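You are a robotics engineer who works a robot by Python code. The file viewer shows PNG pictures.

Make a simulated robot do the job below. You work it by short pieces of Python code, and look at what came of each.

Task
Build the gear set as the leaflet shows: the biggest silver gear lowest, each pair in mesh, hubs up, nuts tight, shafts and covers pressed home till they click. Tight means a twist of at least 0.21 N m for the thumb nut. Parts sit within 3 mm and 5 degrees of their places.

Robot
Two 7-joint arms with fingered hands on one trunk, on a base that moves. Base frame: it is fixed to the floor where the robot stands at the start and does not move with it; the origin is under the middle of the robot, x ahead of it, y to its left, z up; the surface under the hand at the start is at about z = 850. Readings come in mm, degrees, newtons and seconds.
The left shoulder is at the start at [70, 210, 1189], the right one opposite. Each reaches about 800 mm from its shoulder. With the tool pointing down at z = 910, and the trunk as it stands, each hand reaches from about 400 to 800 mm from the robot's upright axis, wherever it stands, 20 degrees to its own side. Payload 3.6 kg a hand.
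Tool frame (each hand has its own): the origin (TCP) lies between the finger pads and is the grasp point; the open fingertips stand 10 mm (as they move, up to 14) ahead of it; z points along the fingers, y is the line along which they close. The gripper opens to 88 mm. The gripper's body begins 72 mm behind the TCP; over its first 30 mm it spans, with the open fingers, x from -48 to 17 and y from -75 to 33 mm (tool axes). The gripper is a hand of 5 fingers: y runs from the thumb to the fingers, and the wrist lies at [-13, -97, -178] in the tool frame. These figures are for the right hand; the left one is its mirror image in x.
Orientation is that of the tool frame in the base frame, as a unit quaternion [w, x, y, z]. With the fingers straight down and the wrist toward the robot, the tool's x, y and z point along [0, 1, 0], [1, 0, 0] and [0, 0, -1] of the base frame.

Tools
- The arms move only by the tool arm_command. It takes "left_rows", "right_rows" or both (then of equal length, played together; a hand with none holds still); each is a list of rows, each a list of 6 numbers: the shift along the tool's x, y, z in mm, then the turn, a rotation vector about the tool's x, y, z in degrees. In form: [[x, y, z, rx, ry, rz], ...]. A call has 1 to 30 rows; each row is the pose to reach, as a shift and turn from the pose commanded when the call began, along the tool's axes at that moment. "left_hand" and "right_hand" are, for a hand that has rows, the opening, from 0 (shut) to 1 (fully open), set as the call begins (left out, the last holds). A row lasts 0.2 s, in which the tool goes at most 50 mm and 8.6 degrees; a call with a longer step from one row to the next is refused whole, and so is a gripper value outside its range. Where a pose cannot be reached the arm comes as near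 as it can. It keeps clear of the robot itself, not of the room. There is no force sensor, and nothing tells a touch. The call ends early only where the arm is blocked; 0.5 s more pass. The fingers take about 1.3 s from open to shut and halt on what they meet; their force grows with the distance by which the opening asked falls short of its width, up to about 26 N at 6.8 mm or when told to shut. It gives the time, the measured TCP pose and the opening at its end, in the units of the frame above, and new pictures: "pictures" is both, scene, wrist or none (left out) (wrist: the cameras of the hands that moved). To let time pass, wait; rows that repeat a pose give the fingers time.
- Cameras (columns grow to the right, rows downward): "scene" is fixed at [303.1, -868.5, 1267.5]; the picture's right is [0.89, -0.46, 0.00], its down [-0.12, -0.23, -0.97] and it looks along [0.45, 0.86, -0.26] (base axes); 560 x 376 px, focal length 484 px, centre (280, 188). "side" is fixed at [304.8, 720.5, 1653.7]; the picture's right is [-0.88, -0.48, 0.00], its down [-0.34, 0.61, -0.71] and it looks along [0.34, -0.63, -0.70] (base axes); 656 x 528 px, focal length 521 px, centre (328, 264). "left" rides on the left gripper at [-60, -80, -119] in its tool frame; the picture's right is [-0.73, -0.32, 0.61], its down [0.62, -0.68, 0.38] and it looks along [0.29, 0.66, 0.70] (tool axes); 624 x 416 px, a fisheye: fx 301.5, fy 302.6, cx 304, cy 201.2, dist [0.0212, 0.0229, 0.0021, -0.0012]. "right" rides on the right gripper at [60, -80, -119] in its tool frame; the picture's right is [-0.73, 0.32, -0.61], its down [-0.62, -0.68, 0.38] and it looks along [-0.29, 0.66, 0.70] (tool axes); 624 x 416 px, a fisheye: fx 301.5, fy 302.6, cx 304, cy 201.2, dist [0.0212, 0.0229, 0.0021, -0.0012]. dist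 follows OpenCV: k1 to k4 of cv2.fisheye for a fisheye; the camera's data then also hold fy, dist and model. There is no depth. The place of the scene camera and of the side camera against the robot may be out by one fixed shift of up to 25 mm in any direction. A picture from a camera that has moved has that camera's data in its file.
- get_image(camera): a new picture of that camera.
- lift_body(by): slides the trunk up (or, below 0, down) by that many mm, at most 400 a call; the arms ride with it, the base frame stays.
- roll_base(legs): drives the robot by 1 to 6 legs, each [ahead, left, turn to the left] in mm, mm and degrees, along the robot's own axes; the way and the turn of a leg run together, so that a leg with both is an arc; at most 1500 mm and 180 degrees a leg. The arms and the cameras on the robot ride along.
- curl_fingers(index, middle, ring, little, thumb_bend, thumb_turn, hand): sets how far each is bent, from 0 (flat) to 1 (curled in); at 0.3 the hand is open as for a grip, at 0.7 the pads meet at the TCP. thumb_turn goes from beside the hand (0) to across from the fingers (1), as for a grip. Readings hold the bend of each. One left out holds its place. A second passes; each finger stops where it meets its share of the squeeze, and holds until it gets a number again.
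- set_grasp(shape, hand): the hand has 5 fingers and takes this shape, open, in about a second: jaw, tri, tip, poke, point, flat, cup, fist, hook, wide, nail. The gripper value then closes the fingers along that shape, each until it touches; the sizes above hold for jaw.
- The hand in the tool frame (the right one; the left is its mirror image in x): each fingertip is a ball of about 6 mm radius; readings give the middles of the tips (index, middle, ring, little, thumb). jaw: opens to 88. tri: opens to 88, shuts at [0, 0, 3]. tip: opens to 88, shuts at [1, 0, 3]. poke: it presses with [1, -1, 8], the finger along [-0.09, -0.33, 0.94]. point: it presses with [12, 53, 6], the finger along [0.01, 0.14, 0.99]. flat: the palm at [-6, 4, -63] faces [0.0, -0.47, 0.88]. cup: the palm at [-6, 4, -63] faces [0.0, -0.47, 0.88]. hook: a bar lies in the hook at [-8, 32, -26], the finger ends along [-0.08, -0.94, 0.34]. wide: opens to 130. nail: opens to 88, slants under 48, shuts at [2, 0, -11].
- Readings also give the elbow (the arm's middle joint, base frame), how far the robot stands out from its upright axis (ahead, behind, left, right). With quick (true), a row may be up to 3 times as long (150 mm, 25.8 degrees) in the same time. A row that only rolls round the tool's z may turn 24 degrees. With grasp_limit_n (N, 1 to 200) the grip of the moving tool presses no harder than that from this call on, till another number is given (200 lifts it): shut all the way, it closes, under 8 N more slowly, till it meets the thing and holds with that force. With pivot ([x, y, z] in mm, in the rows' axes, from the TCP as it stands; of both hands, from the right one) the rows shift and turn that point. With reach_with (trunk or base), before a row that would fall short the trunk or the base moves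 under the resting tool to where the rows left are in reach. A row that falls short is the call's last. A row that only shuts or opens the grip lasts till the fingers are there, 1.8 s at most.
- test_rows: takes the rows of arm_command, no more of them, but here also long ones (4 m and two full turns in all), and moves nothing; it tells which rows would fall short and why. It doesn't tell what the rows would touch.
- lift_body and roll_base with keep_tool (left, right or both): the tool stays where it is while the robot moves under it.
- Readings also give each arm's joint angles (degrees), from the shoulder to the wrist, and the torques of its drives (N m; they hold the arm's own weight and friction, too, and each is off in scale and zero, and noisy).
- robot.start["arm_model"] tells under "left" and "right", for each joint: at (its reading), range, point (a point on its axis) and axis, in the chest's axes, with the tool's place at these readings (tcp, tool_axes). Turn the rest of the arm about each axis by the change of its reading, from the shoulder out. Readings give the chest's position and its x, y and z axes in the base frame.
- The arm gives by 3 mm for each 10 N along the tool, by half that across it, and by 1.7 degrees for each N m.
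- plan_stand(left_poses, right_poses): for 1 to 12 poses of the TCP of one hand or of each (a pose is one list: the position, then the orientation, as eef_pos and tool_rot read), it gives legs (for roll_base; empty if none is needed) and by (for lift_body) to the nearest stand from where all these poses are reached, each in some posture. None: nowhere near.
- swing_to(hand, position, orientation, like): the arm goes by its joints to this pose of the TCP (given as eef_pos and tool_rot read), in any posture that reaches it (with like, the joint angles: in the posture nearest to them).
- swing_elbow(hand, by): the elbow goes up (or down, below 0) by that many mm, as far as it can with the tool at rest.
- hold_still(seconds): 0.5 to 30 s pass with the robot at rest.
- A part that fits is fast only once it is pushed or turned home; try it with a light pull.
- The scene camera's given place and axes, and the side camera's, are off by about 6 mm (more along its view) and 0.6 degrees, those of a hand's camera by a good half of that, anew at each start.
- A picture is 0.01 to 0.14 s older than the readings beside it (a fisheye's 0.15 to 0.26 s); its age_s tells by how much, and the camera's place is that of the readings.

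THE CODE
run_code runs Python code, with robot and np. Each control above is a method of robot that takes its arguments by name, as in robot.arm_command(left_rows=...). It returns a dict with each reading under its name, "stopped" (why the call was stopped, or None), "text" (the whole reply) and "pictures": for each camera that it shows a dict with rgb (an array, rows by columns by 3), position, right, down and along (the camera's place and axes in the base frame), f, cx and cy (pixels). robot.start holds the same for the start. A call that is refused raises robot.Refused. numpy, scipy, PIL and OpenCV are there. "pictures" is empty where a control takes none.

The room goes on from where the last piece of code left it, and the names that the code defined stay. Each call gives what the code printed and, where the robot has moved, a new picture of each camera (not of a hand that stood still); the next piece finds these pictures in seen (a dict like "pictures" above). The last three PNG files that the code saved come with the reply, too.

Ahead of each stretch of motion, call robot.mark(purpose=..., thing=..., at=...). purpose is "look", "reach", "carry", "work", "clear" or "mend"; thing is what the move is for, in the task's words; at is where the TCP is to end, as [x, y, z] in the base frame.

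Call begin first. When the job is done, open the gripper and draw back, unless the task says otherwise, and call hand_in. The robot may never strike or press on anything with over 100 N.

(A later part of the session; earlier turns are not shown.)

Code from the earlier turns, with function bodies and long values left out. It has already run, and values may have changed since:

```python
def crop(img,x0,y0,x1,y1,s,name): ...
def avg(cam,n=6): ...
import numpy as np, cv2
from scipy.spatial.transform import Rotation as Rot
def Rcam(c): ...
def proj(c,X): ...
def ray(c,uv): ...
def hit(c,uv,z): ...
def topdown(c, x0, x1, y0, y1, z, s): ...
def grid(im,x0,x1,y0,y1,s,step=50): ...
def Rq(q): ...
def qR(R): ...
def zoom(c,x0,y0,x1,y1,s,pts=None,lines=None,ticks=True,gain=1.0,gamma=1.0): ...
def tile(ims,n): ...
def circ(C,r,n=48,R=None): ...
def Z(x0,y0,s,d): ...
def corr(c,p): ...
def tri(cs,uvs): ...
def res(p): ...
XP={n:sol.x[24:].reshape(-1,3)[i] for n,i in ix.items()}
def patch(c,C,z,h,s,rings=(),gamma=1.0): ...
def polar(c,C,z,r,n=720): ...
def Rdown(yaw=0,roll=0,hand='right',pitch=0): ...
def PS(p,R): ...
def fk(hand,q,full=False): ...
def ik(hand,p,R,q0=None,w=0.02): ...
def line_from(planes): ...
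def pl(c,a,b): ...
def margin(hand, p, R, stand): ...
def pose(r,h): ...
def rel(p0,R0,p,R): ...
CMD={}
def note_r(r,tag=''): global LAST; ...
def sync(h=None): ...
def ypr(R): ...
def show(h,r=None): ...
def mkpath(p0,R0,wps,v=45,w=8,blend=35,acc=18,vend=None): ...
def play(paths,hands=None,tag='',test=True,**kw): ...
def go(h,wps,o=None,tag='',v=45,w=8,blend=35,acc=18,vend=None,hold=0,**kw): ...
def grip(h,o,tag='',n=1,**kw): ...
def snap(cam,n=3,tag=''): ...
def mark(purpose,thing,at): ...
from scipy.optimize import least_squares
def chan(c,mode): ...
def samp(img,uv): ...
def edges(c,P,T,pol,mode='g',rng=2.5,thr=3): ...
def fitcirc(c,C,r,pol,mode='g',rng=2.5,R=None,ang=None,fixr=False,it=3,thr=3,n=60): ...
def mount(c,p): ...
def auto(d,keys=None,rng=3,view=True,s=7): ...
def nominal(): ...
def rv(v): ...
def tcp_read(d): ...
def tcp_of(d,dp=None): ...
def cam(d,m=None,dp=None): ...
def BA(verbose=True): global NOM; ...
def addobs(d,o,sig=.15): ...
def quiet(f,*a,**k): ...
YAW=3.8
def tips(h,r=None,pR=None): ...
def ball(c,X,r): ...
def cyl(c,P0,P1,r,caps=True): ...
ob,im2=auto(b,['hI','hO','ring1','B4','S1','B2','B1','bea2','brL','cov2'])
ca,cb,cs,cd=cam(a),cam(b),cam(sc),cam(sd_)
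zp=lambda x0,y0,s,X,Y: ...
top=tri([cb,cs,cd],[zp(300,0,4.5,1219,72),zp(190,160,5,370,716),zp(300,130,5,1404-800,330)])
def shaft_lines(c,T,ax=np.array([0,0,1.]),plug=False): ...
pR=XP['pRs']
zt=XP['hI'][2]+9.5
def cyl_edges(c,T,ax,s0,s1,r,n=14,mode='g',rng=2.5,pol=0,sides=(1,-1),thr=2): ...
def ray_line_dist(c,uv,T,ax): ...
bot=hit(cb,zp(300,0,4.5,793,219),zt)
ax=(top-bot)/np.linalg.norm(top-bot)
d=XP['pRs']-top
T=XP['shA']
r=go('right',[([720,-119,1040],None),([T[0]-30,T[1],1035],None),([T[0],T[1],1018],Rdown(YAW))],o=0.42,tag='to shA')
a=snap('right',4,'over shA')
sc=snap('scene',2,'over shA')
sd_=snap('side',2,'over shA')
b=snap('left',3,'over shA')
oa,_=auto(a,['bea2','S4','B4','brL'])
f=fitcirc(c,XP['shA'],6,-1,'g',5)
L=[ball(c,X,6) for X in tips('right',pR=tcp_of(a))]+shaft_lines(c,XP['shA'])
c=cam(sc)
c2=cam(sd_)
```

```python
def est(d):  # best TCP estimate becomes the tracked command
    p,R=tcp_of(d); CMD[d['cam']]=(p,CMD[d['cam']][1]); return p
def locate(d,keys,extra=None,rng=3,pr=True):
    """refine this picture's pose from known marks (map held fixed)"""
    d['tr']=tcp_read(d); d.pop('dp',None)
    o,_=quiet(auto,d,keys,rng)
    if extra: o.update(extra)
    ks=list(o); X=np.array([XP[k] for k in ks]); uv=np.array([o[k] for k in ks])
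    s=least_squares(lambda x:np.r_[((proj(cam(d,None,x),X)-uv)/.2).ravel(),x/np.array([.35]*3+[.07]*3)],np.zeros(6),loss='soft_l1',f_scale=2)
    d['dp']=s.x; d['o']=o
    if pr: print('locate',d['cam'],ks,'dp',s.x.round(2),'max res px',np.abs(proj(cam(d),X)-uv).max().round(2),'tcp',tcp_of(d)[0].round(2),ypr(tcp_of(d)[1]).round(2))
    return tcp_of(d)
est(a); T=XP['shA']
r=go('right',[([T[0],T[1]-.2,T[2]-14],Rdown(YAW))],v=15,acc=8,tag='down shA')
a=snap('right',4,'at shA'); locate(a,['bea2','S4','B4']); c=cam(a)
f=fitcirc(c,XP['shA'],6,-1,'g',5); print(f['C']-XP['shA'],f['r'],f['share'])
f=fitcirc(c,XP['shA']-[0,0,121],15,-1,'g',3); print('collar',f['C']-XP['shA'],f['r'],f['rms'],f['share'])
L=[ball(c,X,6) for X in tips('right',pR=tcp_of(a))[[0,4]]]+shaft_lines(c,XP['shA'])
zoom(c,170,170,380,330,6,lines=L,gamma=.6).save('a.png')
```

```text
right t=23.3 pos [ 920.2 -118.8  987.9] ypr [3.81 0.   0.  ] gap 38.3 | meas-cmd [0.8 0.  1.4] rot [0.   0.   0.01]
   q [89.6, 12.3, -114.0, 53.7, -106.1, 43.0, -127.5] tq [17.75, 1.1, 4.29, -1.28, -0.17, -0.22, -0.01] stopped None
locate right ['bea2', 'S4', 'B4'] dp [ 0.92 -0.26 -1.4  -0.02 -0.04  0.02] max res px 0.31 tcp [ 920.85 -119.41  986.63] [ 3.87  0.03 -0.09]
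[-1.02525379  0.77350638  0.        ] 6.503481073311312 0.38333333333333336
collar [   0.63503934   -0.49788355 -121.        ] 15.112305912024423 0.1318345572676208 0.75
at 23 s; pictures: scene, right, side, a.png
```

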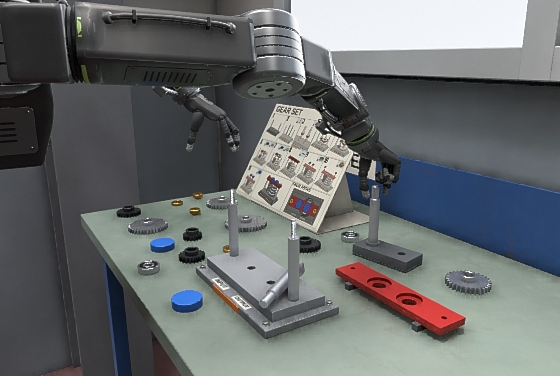

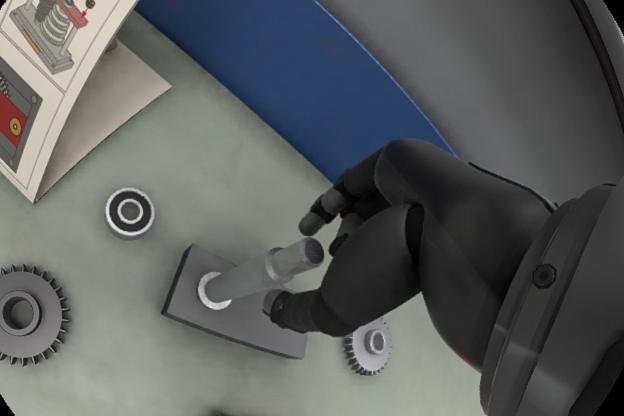

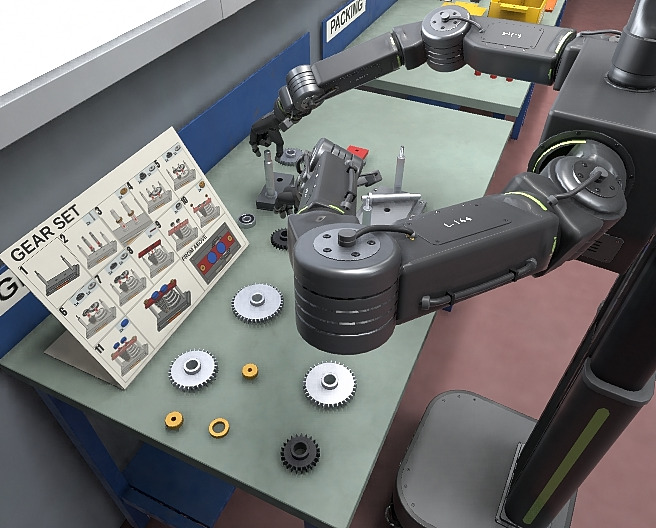

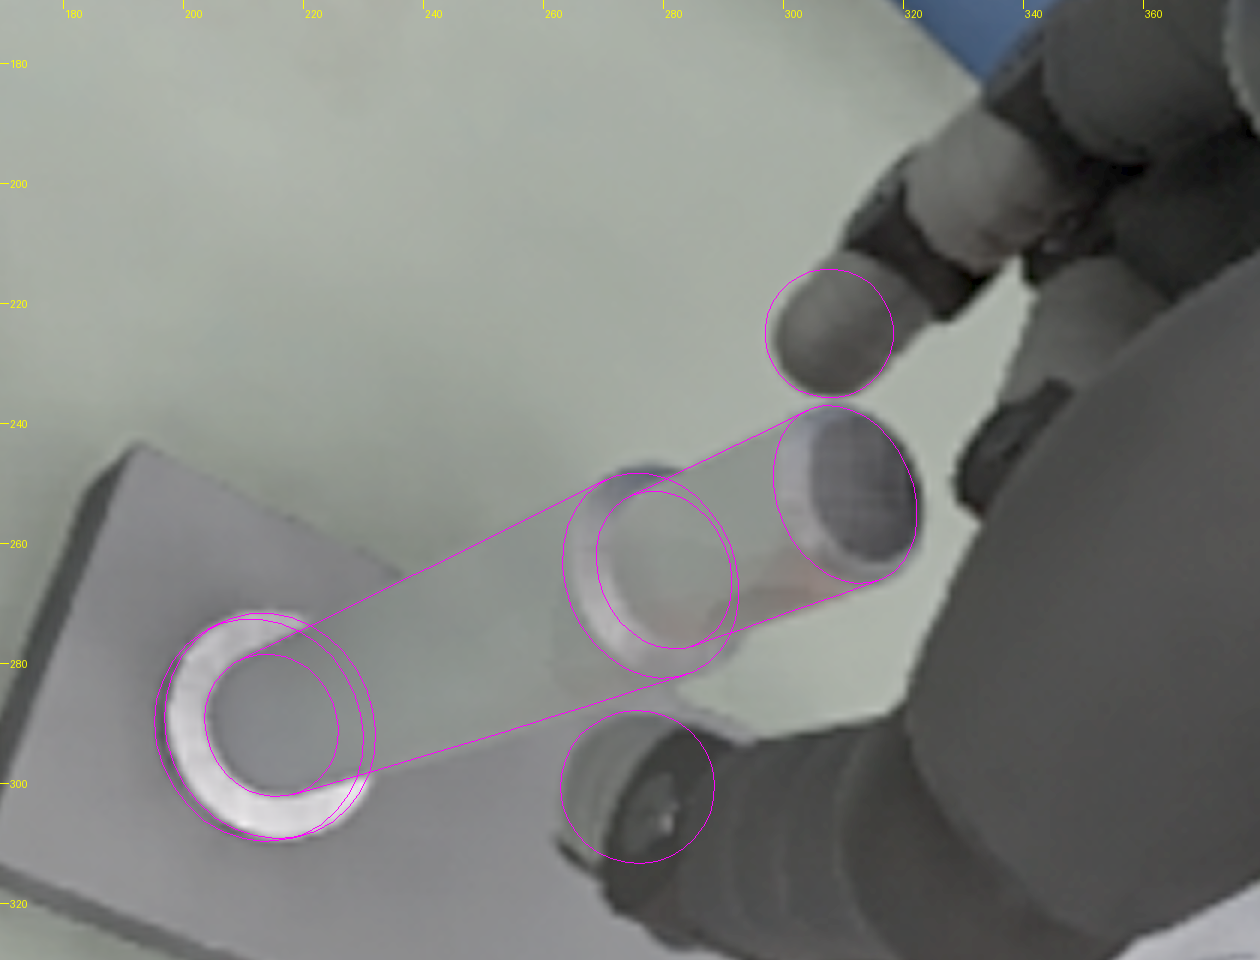

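```python
r=grip('right',0.08,'grip shA',grasp_limit_n=12); print(r['right_fingertips'],r['right_bend'])
H=XP['hI']; mark('carry','shaft',[H[0],H[1],996])
p=CMD['right'][0]
r=go('right',[(p+[0,0,24],None)],v=8,acc=4,tag='lift shA'); print(r['right_fingertips'],r['right_bend'])
a=snap('right',4,'shA lifted'); sc=snap('scene',2,'shA lifted'); b=snap('left',3,'shA lifted'); locate(a,['bea2','S4','B4']); c=cam(a)
T=XP['shA']+[0,0,24]
L=[ball(c,X,6) for X in tips('right',pR=tcp_of(a))[[0,4]]]+shaft_lines(c,T,plug=True)
zoom(c,170,170,380,330,6,lines=L,gamma=.6).save('a.png')
zoom(cam(sc),340,150,420,260,9,lines=shaft_lines(cam(sc),T,plug=True),gamma=.7).save('b.png')
```

```text
right t=25.0 pos [ 920.3 -118.9  987.6] ypr [3.81 0.   0.  ] gap 13.8 | meas-cmd [ 0.9 -0.1  1.1] rot [0.   0.   0.01]
   q [89.6, 12.3, -114.0, 53.7, -106.2, 43.0, -127.4] tq [17.47, 0.01, 4.6, -1.72, -0.17, -0.31, 0.03] stopped None
[[1.9, 10.0, 3.0], [-7.8, -2.8, -46.6], [-20.7, -5.8, -51.5], [-30.0, -5.2, -57.2], [-0.2, -11.8, 1.7]] [0.67, 0.98, 0.99, 1.0, 0.63, 1.0]
right t=26.4 pos [ 920.1 -119.7 1010.9] ypr [3.81 0.   0.  ] gap 13.2 | meas-cmd [ 0.7 -0.9  0.4] rot [0.   0.   0.01]
   q [92.2, 13.4, -113.2, 56.1, -105.1, 45.2, -127.8] tq [19.84, 0.14, 5.51, -2.38, -0.28, -0.41, 0.0] stopped None
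[[1.9, 10.0, 3.0], [-8.7, -1.8, -48.9], [-20.5, -3.8, -54.9], [-30.7, -4.8, -59.1], [-0.2, -11.8, 1.7]] [0.67, 1.0, 1.0, 1.0, 0.63, 1.0]
locate right ['bea2', 'S4', 'B4'] dp [ 0.51 -1.07 -1.42 -0.03 -0.03 -0.01] max res px 0.22 tcp [ 920.37 -120.04 1009.48] [ 3.85 -0.   -0.09]
at 26 s; pictures: scene, right, side, a.png, b.png
```

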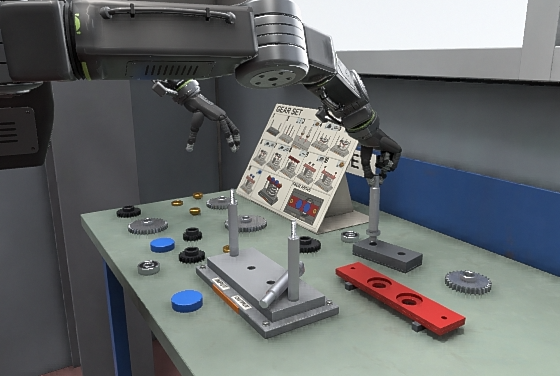

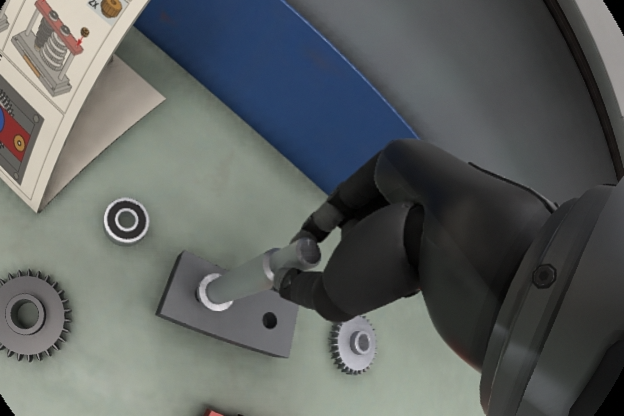

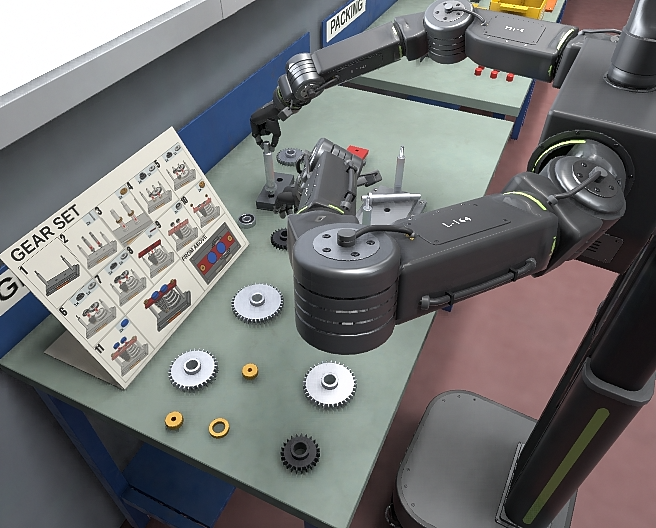

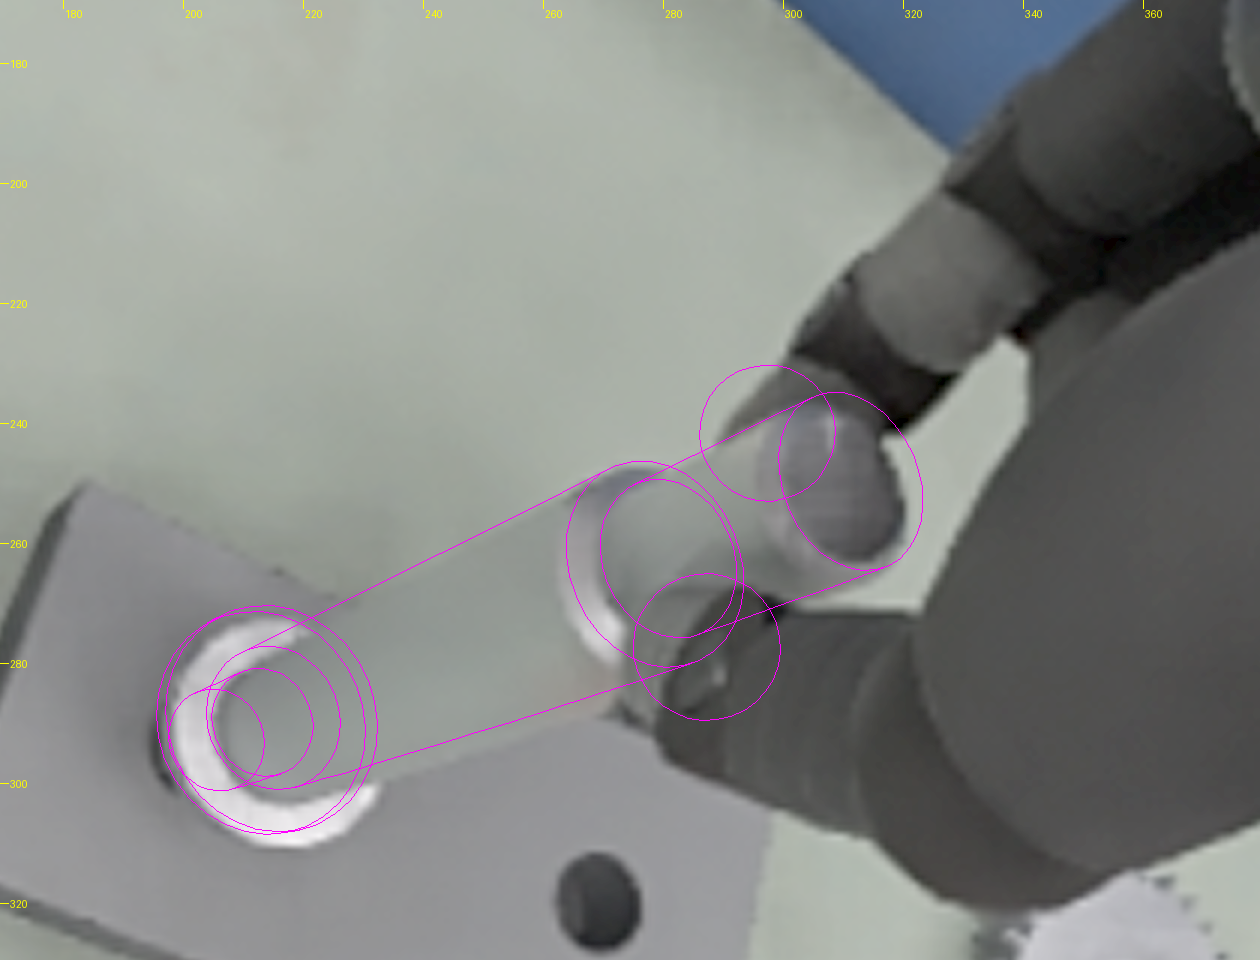

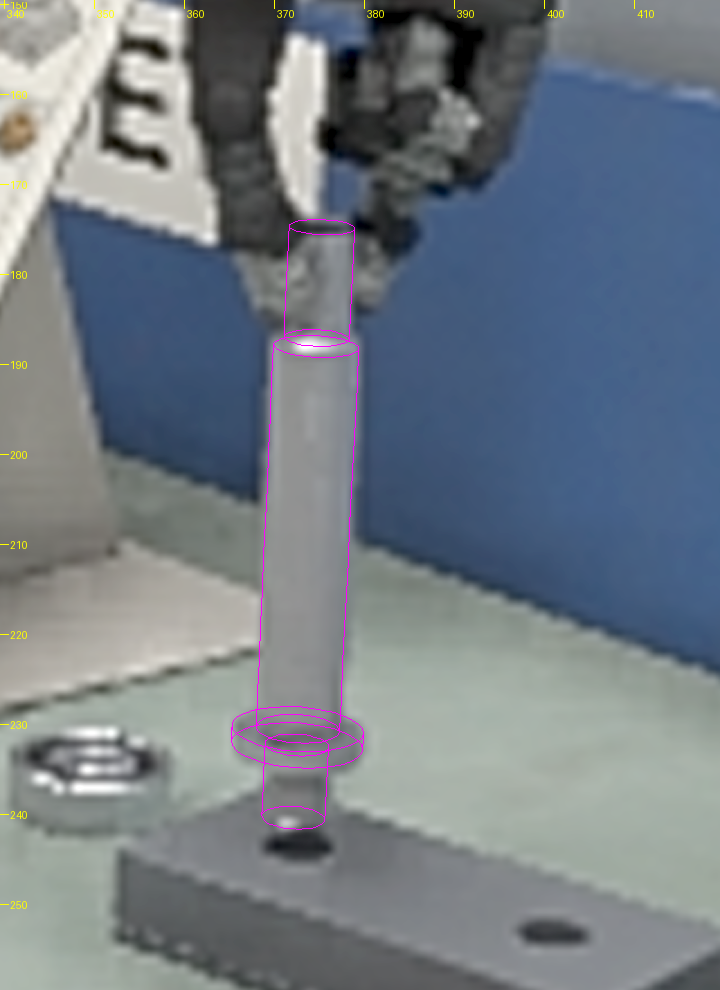

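```python
r=note_r(robot.hold_still(seconds=1.5),'hold'); show('right'); print(r['right_fingertips'])
a2=snap('right',4,'shA held'); a2['tr']=a['tr']; a2['dp']=a['dp']
for d in (a,a2):
    c=cam(d)
    f=fitcirc(c,XP['shA']+[0,0,23-121],15,-1,'g',4); print('collar',f['C']-XP['shA'],f['r'],f['rms'],f['share'])
tile([zoom(d,270,225,335,290,11,gamma=.6) for d in (a,a2)],2).save('a.png')
```

```text
right t=27.9 pos [ 920.2 -119.6 1011. ] ypr [3.81 0.   0.  ] gap 13.2 | meas-cmd [ 0.8 -0.8  0.5] rot [0.   0.   0.01]
   q [92.2, 13.4, -113.2, 56.1, -105.1, 45.2, -127.8] tq [19.28, 0.49, 5.35, -2.1, -0.36, -0.46, 0.03] stopped None
[[1.9, 10.0, 3.0], [-8.7, -1.8, -48.9], [-20.5, -3.8, -54.9], [-30.7, -4.8, -59.1], [-0.2, -11.8, 1.7]]
collar [ -0.47858027  -2.38019728 -98.        ] 15.081321496276892 0.14977289098052785 0.75
collar [ -0.97535278  -1.48933169 -98.        ] 15.09305482684492 0.11155533844970014 0.7333333333333333
at 28 s; pictures: scene, side, a.png
```

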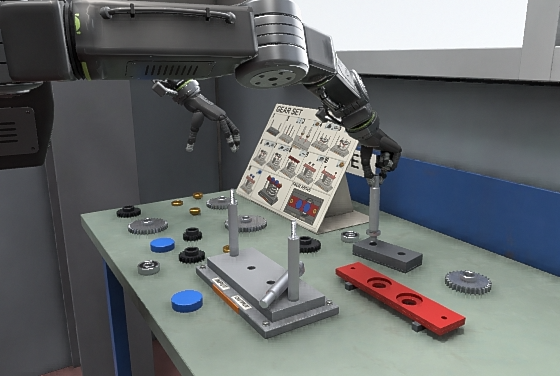

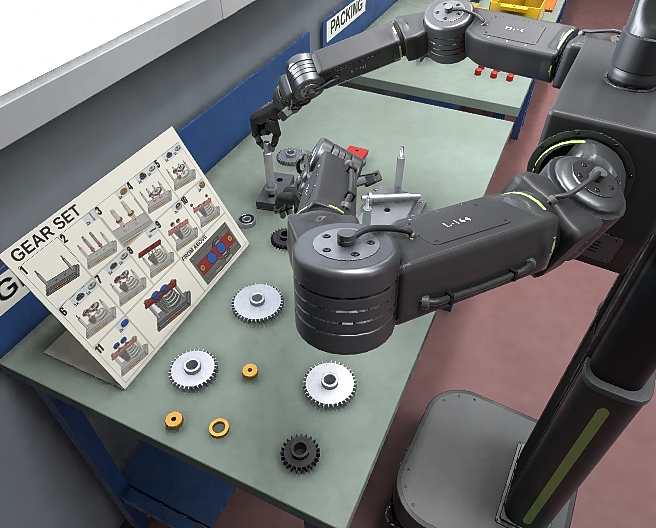

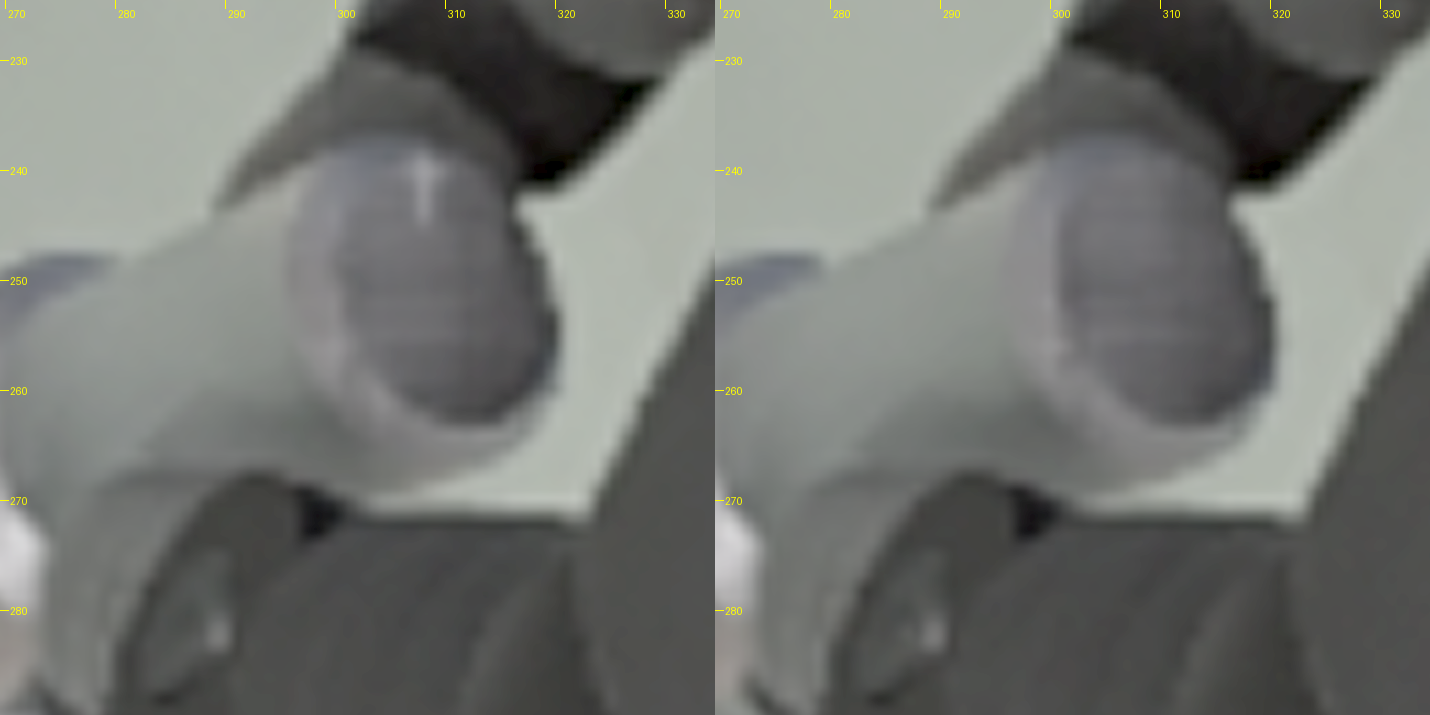

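```python
CMD['right']=(tcp_of(a)[0],CMD['right'][1]); p=CMD['right'][0]; H=XP['hI']
r=go('right',[(p+[-10,0,25],None),([H[0]+25,H[1],1036],None),([H[0]+1,H[1],1019],Rdown(YAW))],v=28,acc=6,tag='carry shA',blend=25,hold=2); print(r['right_fingertips'],r['right_bend'])
a=snap('right',4,'shA over hI'); b=snap('left',4,'shA over hI'); sc=snap('scene',2,'shA over hI'); sd_=snap('side',2,'shA over hI')
locate(a,['hO','ring1','B4','S1','bea2']); locate(b,['hO','ring1','B4','S1','B2','B1','bea2','brL','cov2'])
T=tcp_of(a)[0]+[0,0,13]
zoom(cam(a),150,200,360,360,6,lines=shaft_lines(cam(a),T,plug=True)+[(proj(cam(a),circ(H,7.7)),(0,255,255))],gamma=.7).save('a.png')
zoom(cam(b),470,0,570,130,9,lines=shaft_lines(cam(b),T,plug=True)+[(proj(cam(b),circ(H,7.7)),(0,255,255))],gamma=.7).save('b.png')
zoom(cam(sc),215,180,290,280,10,lines=shaft_lines(cam(sc),T,plug=True)+[(proj(cam(sc),circ(H,7.7)),(0,255,255))],gamma=.8).save('c.png')
```

```text
right t=32.0 pos [ 637.5 -121.1 1021. ] ypr [3.81 0.   0.  ] gap 13.1 | meas-cmd [-1.2  1.7  2. ] rot [0.   0.   0.01]
   q [104.2, 35.4, -120.5, 134.2, -136.2, 73.1, -72.7] tq [11.93, -0.29, 5.94, -0.3, -0.69, 0.24, 0.09] stopped None
[[1.9, 10.0, 3.0], [-8.7, -1.8, -48.9], [-20.6, -2.4, -55.1], [-30.7, -4.8, -59.1], [-0.2, -11.8, 1.7]] [0.67, 1.0, 1.0, 1.0, 0.63, 1.0]
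locate right ['hO', 'ring1', 'B4', 'S1', 'bea2'] dp [ 0.21 -1.43  0.46 -0.04 -0.03 -0.01] max res px 0.22 tcp [ 636.96 -122.93 1021.25] [ 3.84  0.04 -0.12]
locate left ['ring1', 'B4', 'S1', 'B2', 'B1', 'bea2', 'brL', 'cov2'] dp [-0.13 -0.08  0.14 -0.02  0.01  0.03] max res px 0.09 tcp [ 663.25  131.37 1061.83] [-29.98   0.03  -0.12]
at 32 s; pictures: scene, right, side, a.png, b.png, c.png
```

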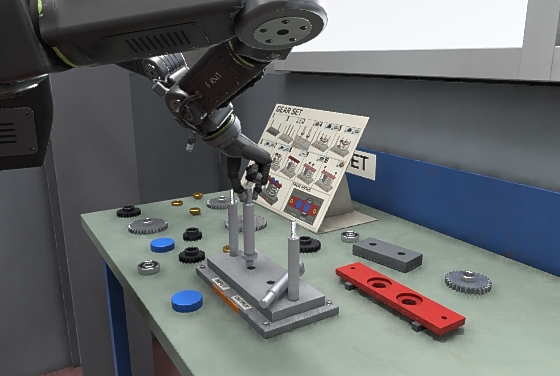

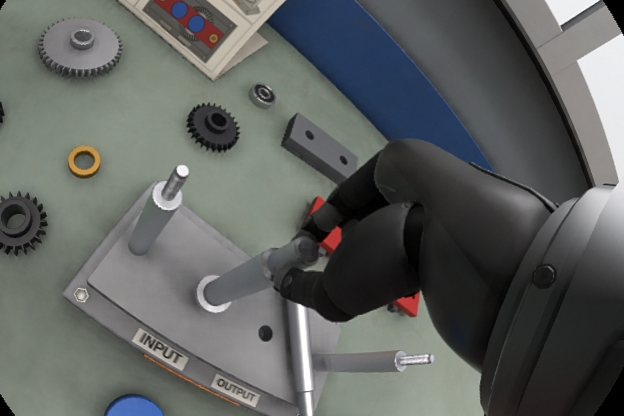

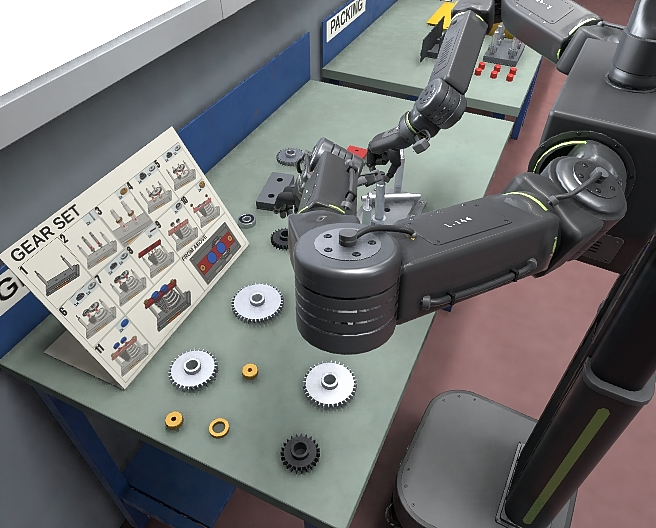

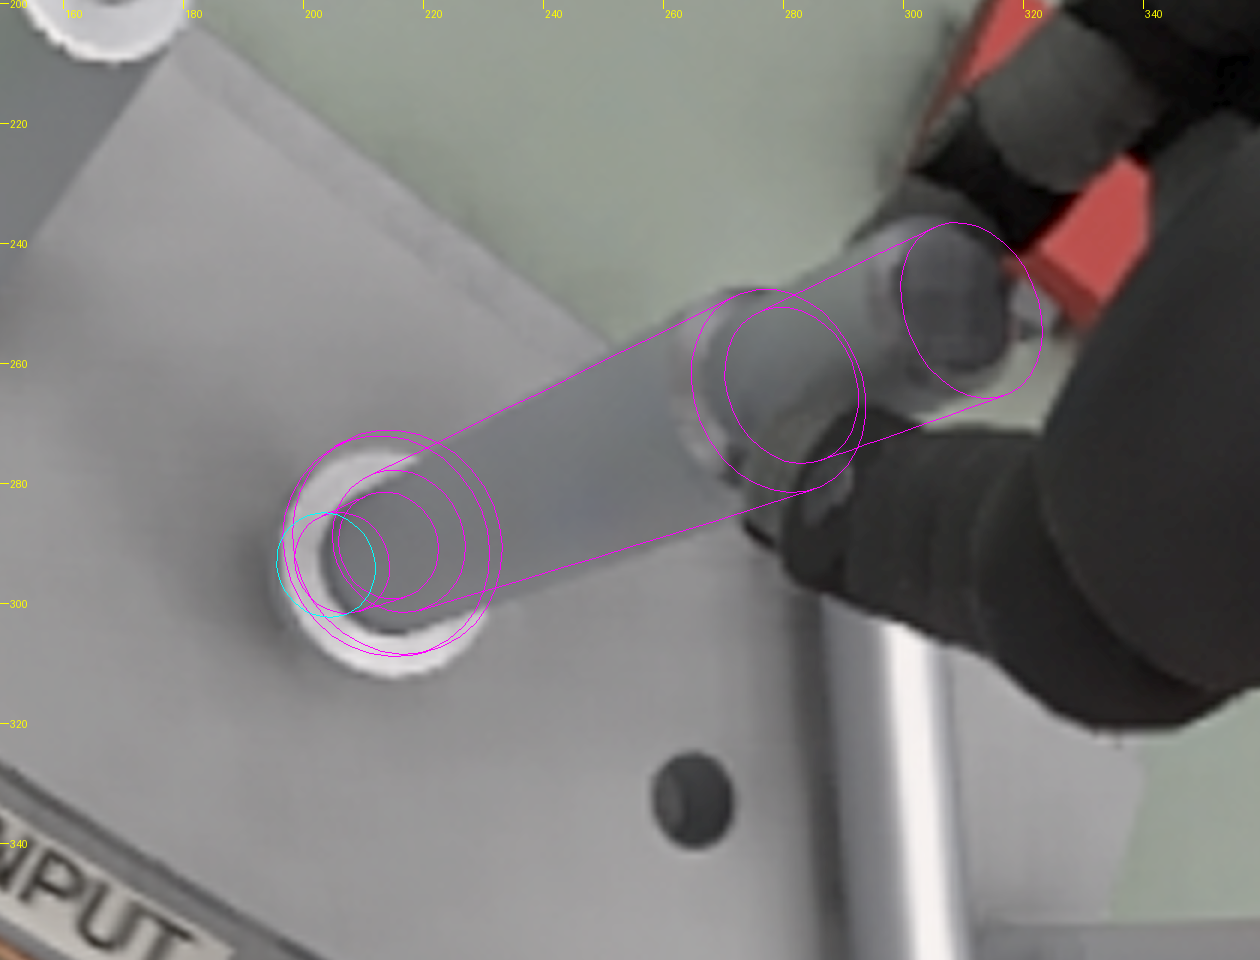

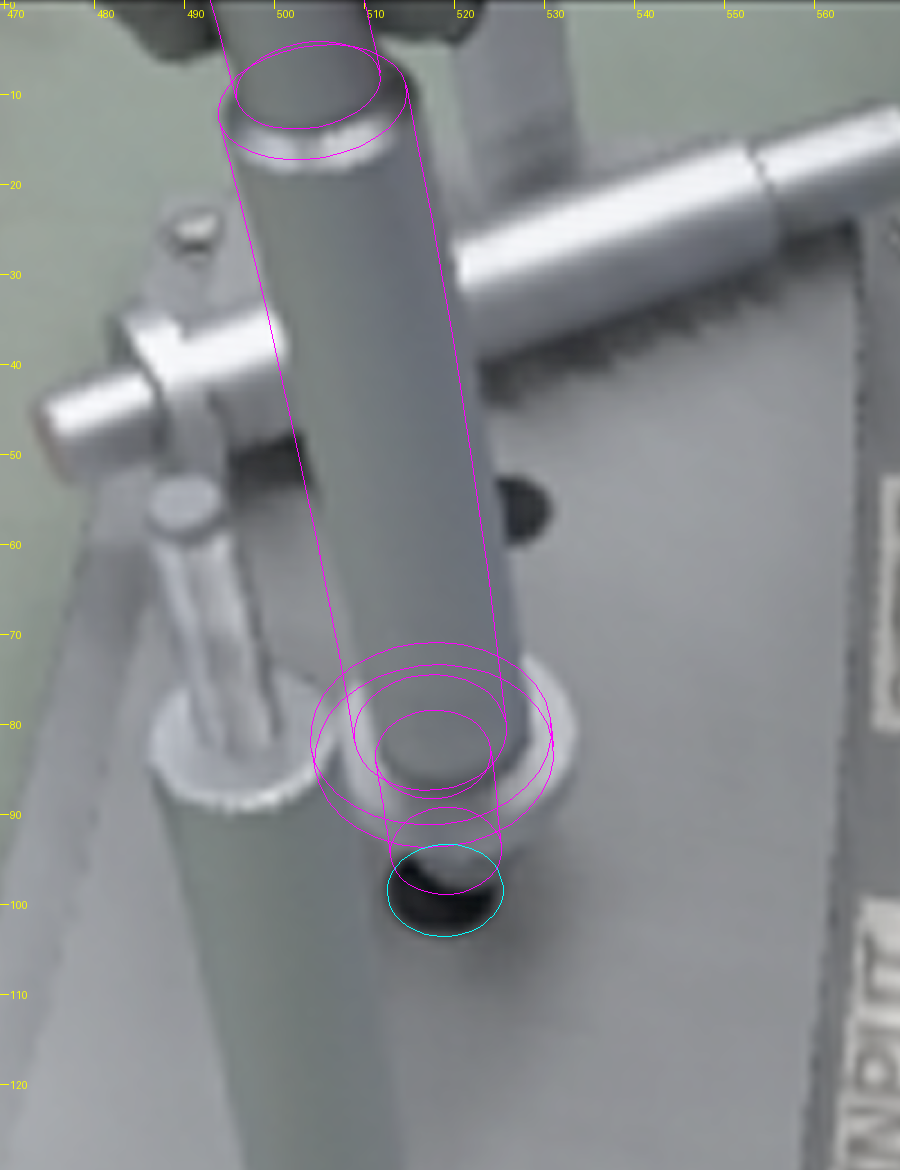

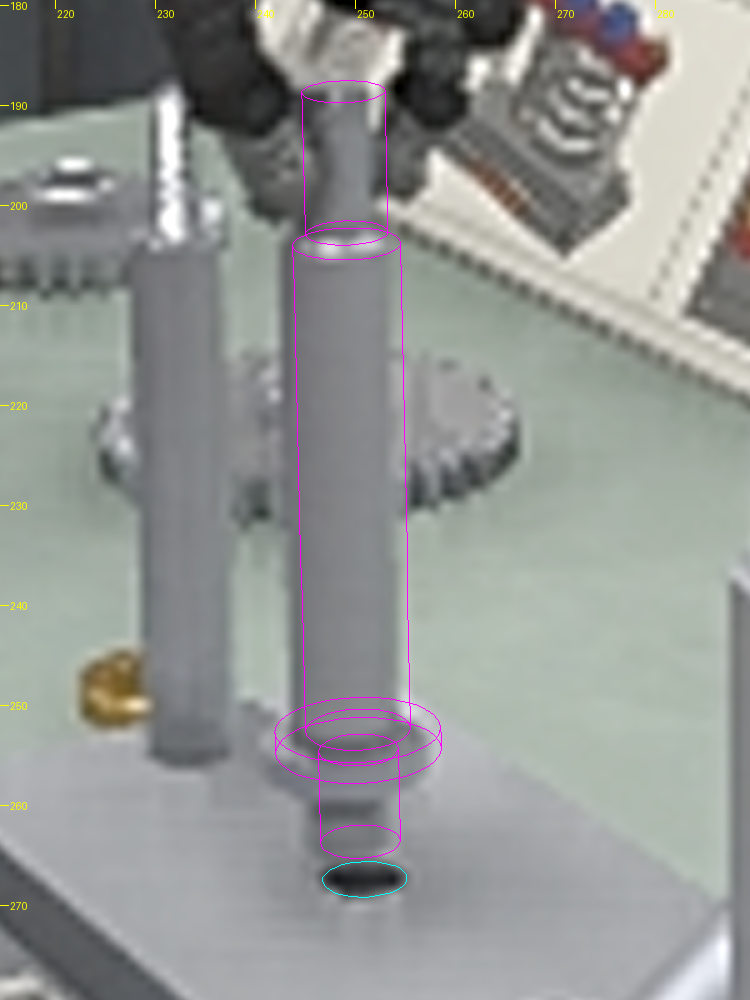

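```python
def fitshaft(views,T,ax,it=4,rng=4,r=9.5,pr=True,collar=None,lock=None):
    """views: (camera, s0, s1, radius, sides)"""
    T=np.array(T,float); ax=np.array(ax,float)
    for k in range(it):
        E=[]
        for c,s0,s1,rr,sides in views:
            e=cyl_edges(c,T,ax,s0,s1,rr,20,'g',rng if k==0 else 2,sides=sides,thr=3)
            if e: E.append((c,np.array([x for x,w in e]),np.array([w for x,w in e]),rr))
        u=np.cross(ax,[.3,.9,.2]);u/=np.linalg.norm(u);v=np.cross(ax,u); cf=None
        if collar is not None:
            cf=fitcirc(collar,T-121*ax,15,-1,'g',rng,R=np.array([u,v,ax]).T)
        def un(p):
            a2=ax+u*p[2]/100+v*p[3]/100; a2/=np.linalg.norm(a2); return T+u*p[0]+v*p[1]+ax*p[4],a2
        def f(p):
            T2,a2=un(p); out=[]
            for j,(c,e,w,rr) in enumerate(E):
                mmpx=np.linalg.norm(T2-70*a2-c['position'])/c['f']
                out.append((ray_line_dist(c,e,T2,a2)-rr-p[5+j]*mmpx)/mmpx/.4*np.minimum(w/10,1))
            if cf: out.append((proj(collar,T2-121*a2)-cf['uv'])/.1)
            out.append([p[4]/.7]); out.append(p[5:]/.3); out.append(p[:4]/20)
            if lock: out.append(lock(T2,a2))
            return np.concatenate(out)
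        s=least_squares(f,np.zeros(5+len(E)),loss='cauchy',f_scale=1.5); T,ax=un(s.x)
    if pr: print('shaft top',T.round(2),'tilt deg',np.degrees(ax[:2]).round(2),'end',(T-141*ax).round(2),'n',[len(e[1]) for e in E],'bias',s.x[5:].round(2),'rms',np.sqrt(np.mean(np.minimum(s.fun**2,4))).round(2))
    return T,ax
ca,cb,cs=cam(a),cam(b),cam(sc)
T0=tcp_of(a)[0]+[-2,1,12.5]
T,ax=fitshaft([(cb,32,105,9.5,(1,-1)),(cs,34,112,9.5,(1,-1))],T0,[0,0,1.],rng=2.5)
T,ax=fitshaft([(cb,32,105,9.5,(1,-1)),(cs,34,112,9.5,(1,-1)),(ca,50,100,9.5,(1,-1))],T,ax,rng=2,collar=ca)
print('hole',H,'err',(T-141*ax-H).round(2))
tile([zoom(cam(b),480,0,550,115,8,lines=shaft_lines(cam(b),T,ax,plug=True)+[(proj(cam(b),circ(H,7.7)),(0,255,255))],gamma=.7),zoom(cam(sc),220,175,290,280,8,lines=shaft_lines(cam(sc),T,ax,plug=True)+[(proj(cam(sc),circ(H,7.7)),(0,255,255))],gamma=.8)],2).save('a.png')
zoom(cam(a),180,220,340,330,7,lines=shaft_lines(cam(a),T,ax,plug=True)+[(proj(cam(a),circ(H,7.7)),(0,255,255))],gamma=.7).save('b.png')
```

```text
shaft top [ 635.85 -119.18 1033.71] tilt deg [0.77 2.12] end [ 633.94 -124.41  892.82] n [37, 39] bias [0.37 0.22] rms 0.59
shaft top [ 636.02 -120.67 1032.75] tilt deg [0.87 1.46] end [ 633.89 -124.25  891.81] n [37, 39, 40] bias [0.37 0.24 0.72] rms 0.64
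hole [ 637.71652872 -122.7690676   883.5694827 ] err [-3.83 -1.48  8.24]
at 32 s; pictures: a.png, b.png
```

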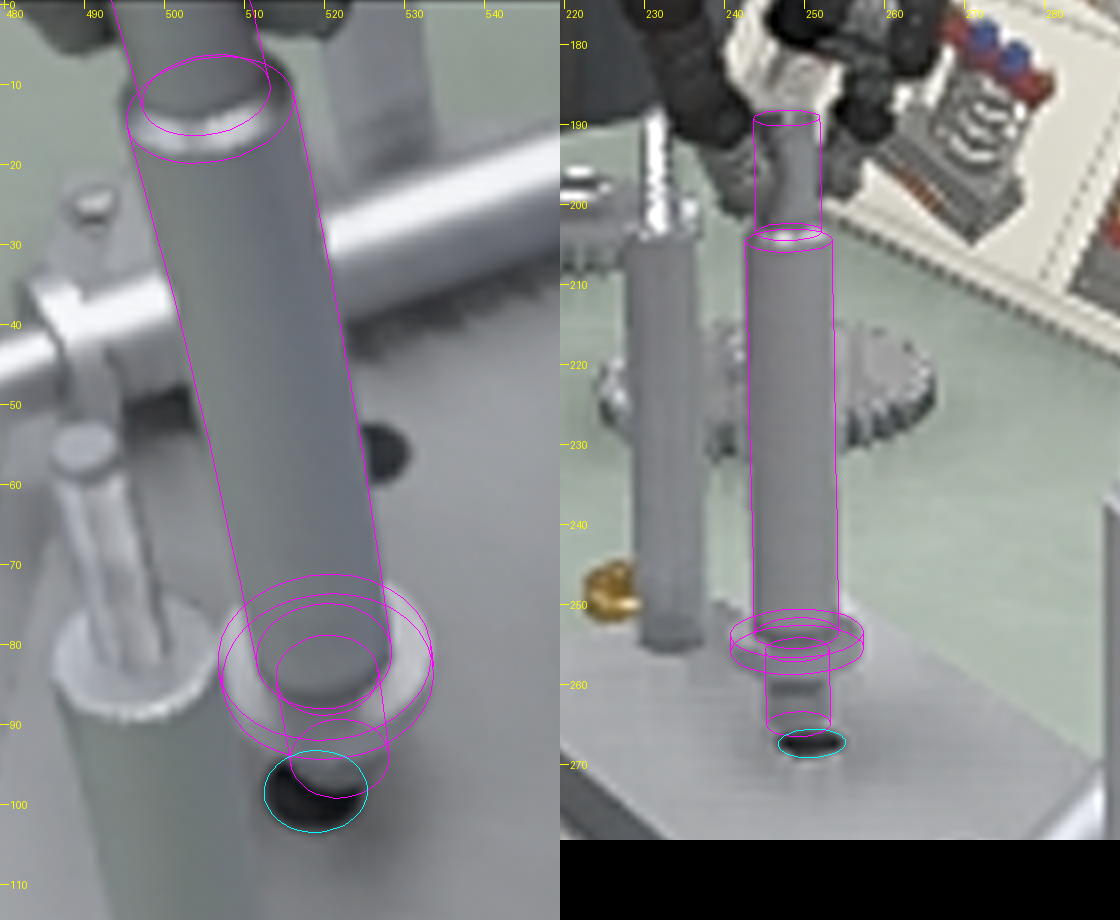

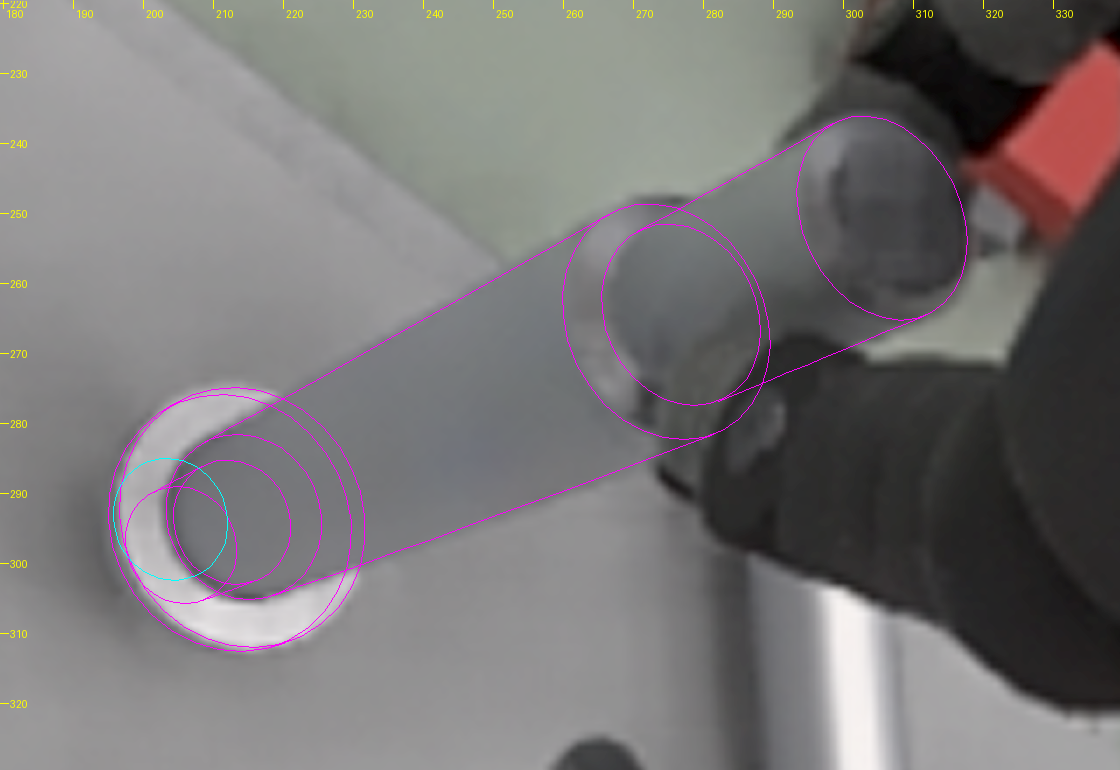

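```python
def align(h,d,Pobj,ax,Ptgt,k=1.0,yaw=0):
    """pose that brings a held thing's point Pobj to Ptgt with its axis upright"""
    p,R=tcp_of(d); w=np.cross(ax,[0,0,1.]); dR=Rot.from_euler('z',yaw,degrees=True).as_matrix()@Rot.from_rotvec(w*k).as_matrix()
    CMD[h]=(p,CMD[h][1]); return np.array(Ptgt)-dR@(Pobj-p),dR@CMD[h][1]
E=T-141*ax
tg=align('right',a,E,np.array([ax[0],ax[1]*.8,1]),H+[0,0,3.5])
r=go('right',[tg],v=4,acc=3,tag='align shA',hold=1)
a=snap('right',4,'shA al'); b=snap('left',4,'shA al'); sc=snap('scene',2,'shA al')
locate(a,['hO','ring1','B4','S1','bea2']); locate(b,['hO','ring1','B4','S1','B2','B1','bea2','brL','cov2'])
ca,cb,cs=cam(a),cam(b),cam(sc)
T0=tcp_of(a)[0]+[-1,1.5,11.8]
T,ax=fitshaft([(cb,32,105,9.85,(1,-1)),(cs,34,112,9.85,(1,-1)),(ca,50,100,9.85,(1,-1))],T0,[0,0,1.],rng=2.5,collar=ca)
print('hole',H,'err',(T-141*ax-H).round(2))
def showshaft(T,ax,H):
    ims=[]
    for c,s in ((cb,7),(cs,8),(ca,6)):
        u=proj(c,np.array([T,T-145*ax])); lo=(u.min(0)-22).astype(int); hi=(u.max(0)+22).astype(int); lo=np.maximum(lo,0)
        ims.append(zoom(c,lo[0],lo[1],hi[0],hi[1],s,lines=shaft_lines(c,T,ax,plug=True)+[(proj(c,circ(H,7.7)),(0,255,255))],gamma=.7))
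    tile(ims[:2],2).save('a.png'); ims[2].save('b.png')
def shaft_lines(c,T,ax=np.array([0,0,1.]),plug=False):
    ax=np.array(ax); L=cyl(c,T-1.3*ax,T-26*ax,7.4)+cyl(c,T-28.5*ax,T-121*ax,9.85)+cyl(c,T-121*ax,T-125*ax,15)
    return L+(cyl(c,T-125*ax,T-140*ax,7.4) if plug else [])
showshaft(T,ax,H)
```

```text
right t=32.8 pos [ 638.6 -124.  1015.4] ypr [3.8  0.53 1.07] gap 13.1 | meas-cmd [-0.2  0.1 -1.1] rot [-0.09  0.33  0.01]
   q [103.2, 36.3, -121.0, 134.1, -138.6, 72.2, -72.1] tq [12.01, 0.43, 5.86, 0.3, -0.75, 0.22, 0.07] stopped None
locate right ['hO', 'ring1', 'B4', 'S1', 'bea2'] dp [ 0.64  0.1   0.35 -0.02 -0.04  0.06] max res px 0.24 tcp [ 639.19 -124.23 1016.18] [3.88 0.55 1.05]
locate left ['hO', 'ring1', 'B4', 'S1', 'B2', 'B1', 'bea2', 'brL', 'cov2'] dp [-0.14 -0.07  0.14 -0.01  0.    0.03] max res px 0.17 tcp [ 663.25  131.28 1061.83] [-29.98   0.04  -0.11]
shaft top [ 638.74 -122.31 1029.38] tilt deg [0.82 0.67] end [ 636.73 -123.97  888.4 ] n [38, 39, 40] bias [0.09 0.03 0.21] rms 0.7
hole [ 637.71652872 -122.7690676   883.5694827 ] err [-0.99 -1.2   4.83]
at 33 s; pictures: scene, right, side, a.png, b.png
```

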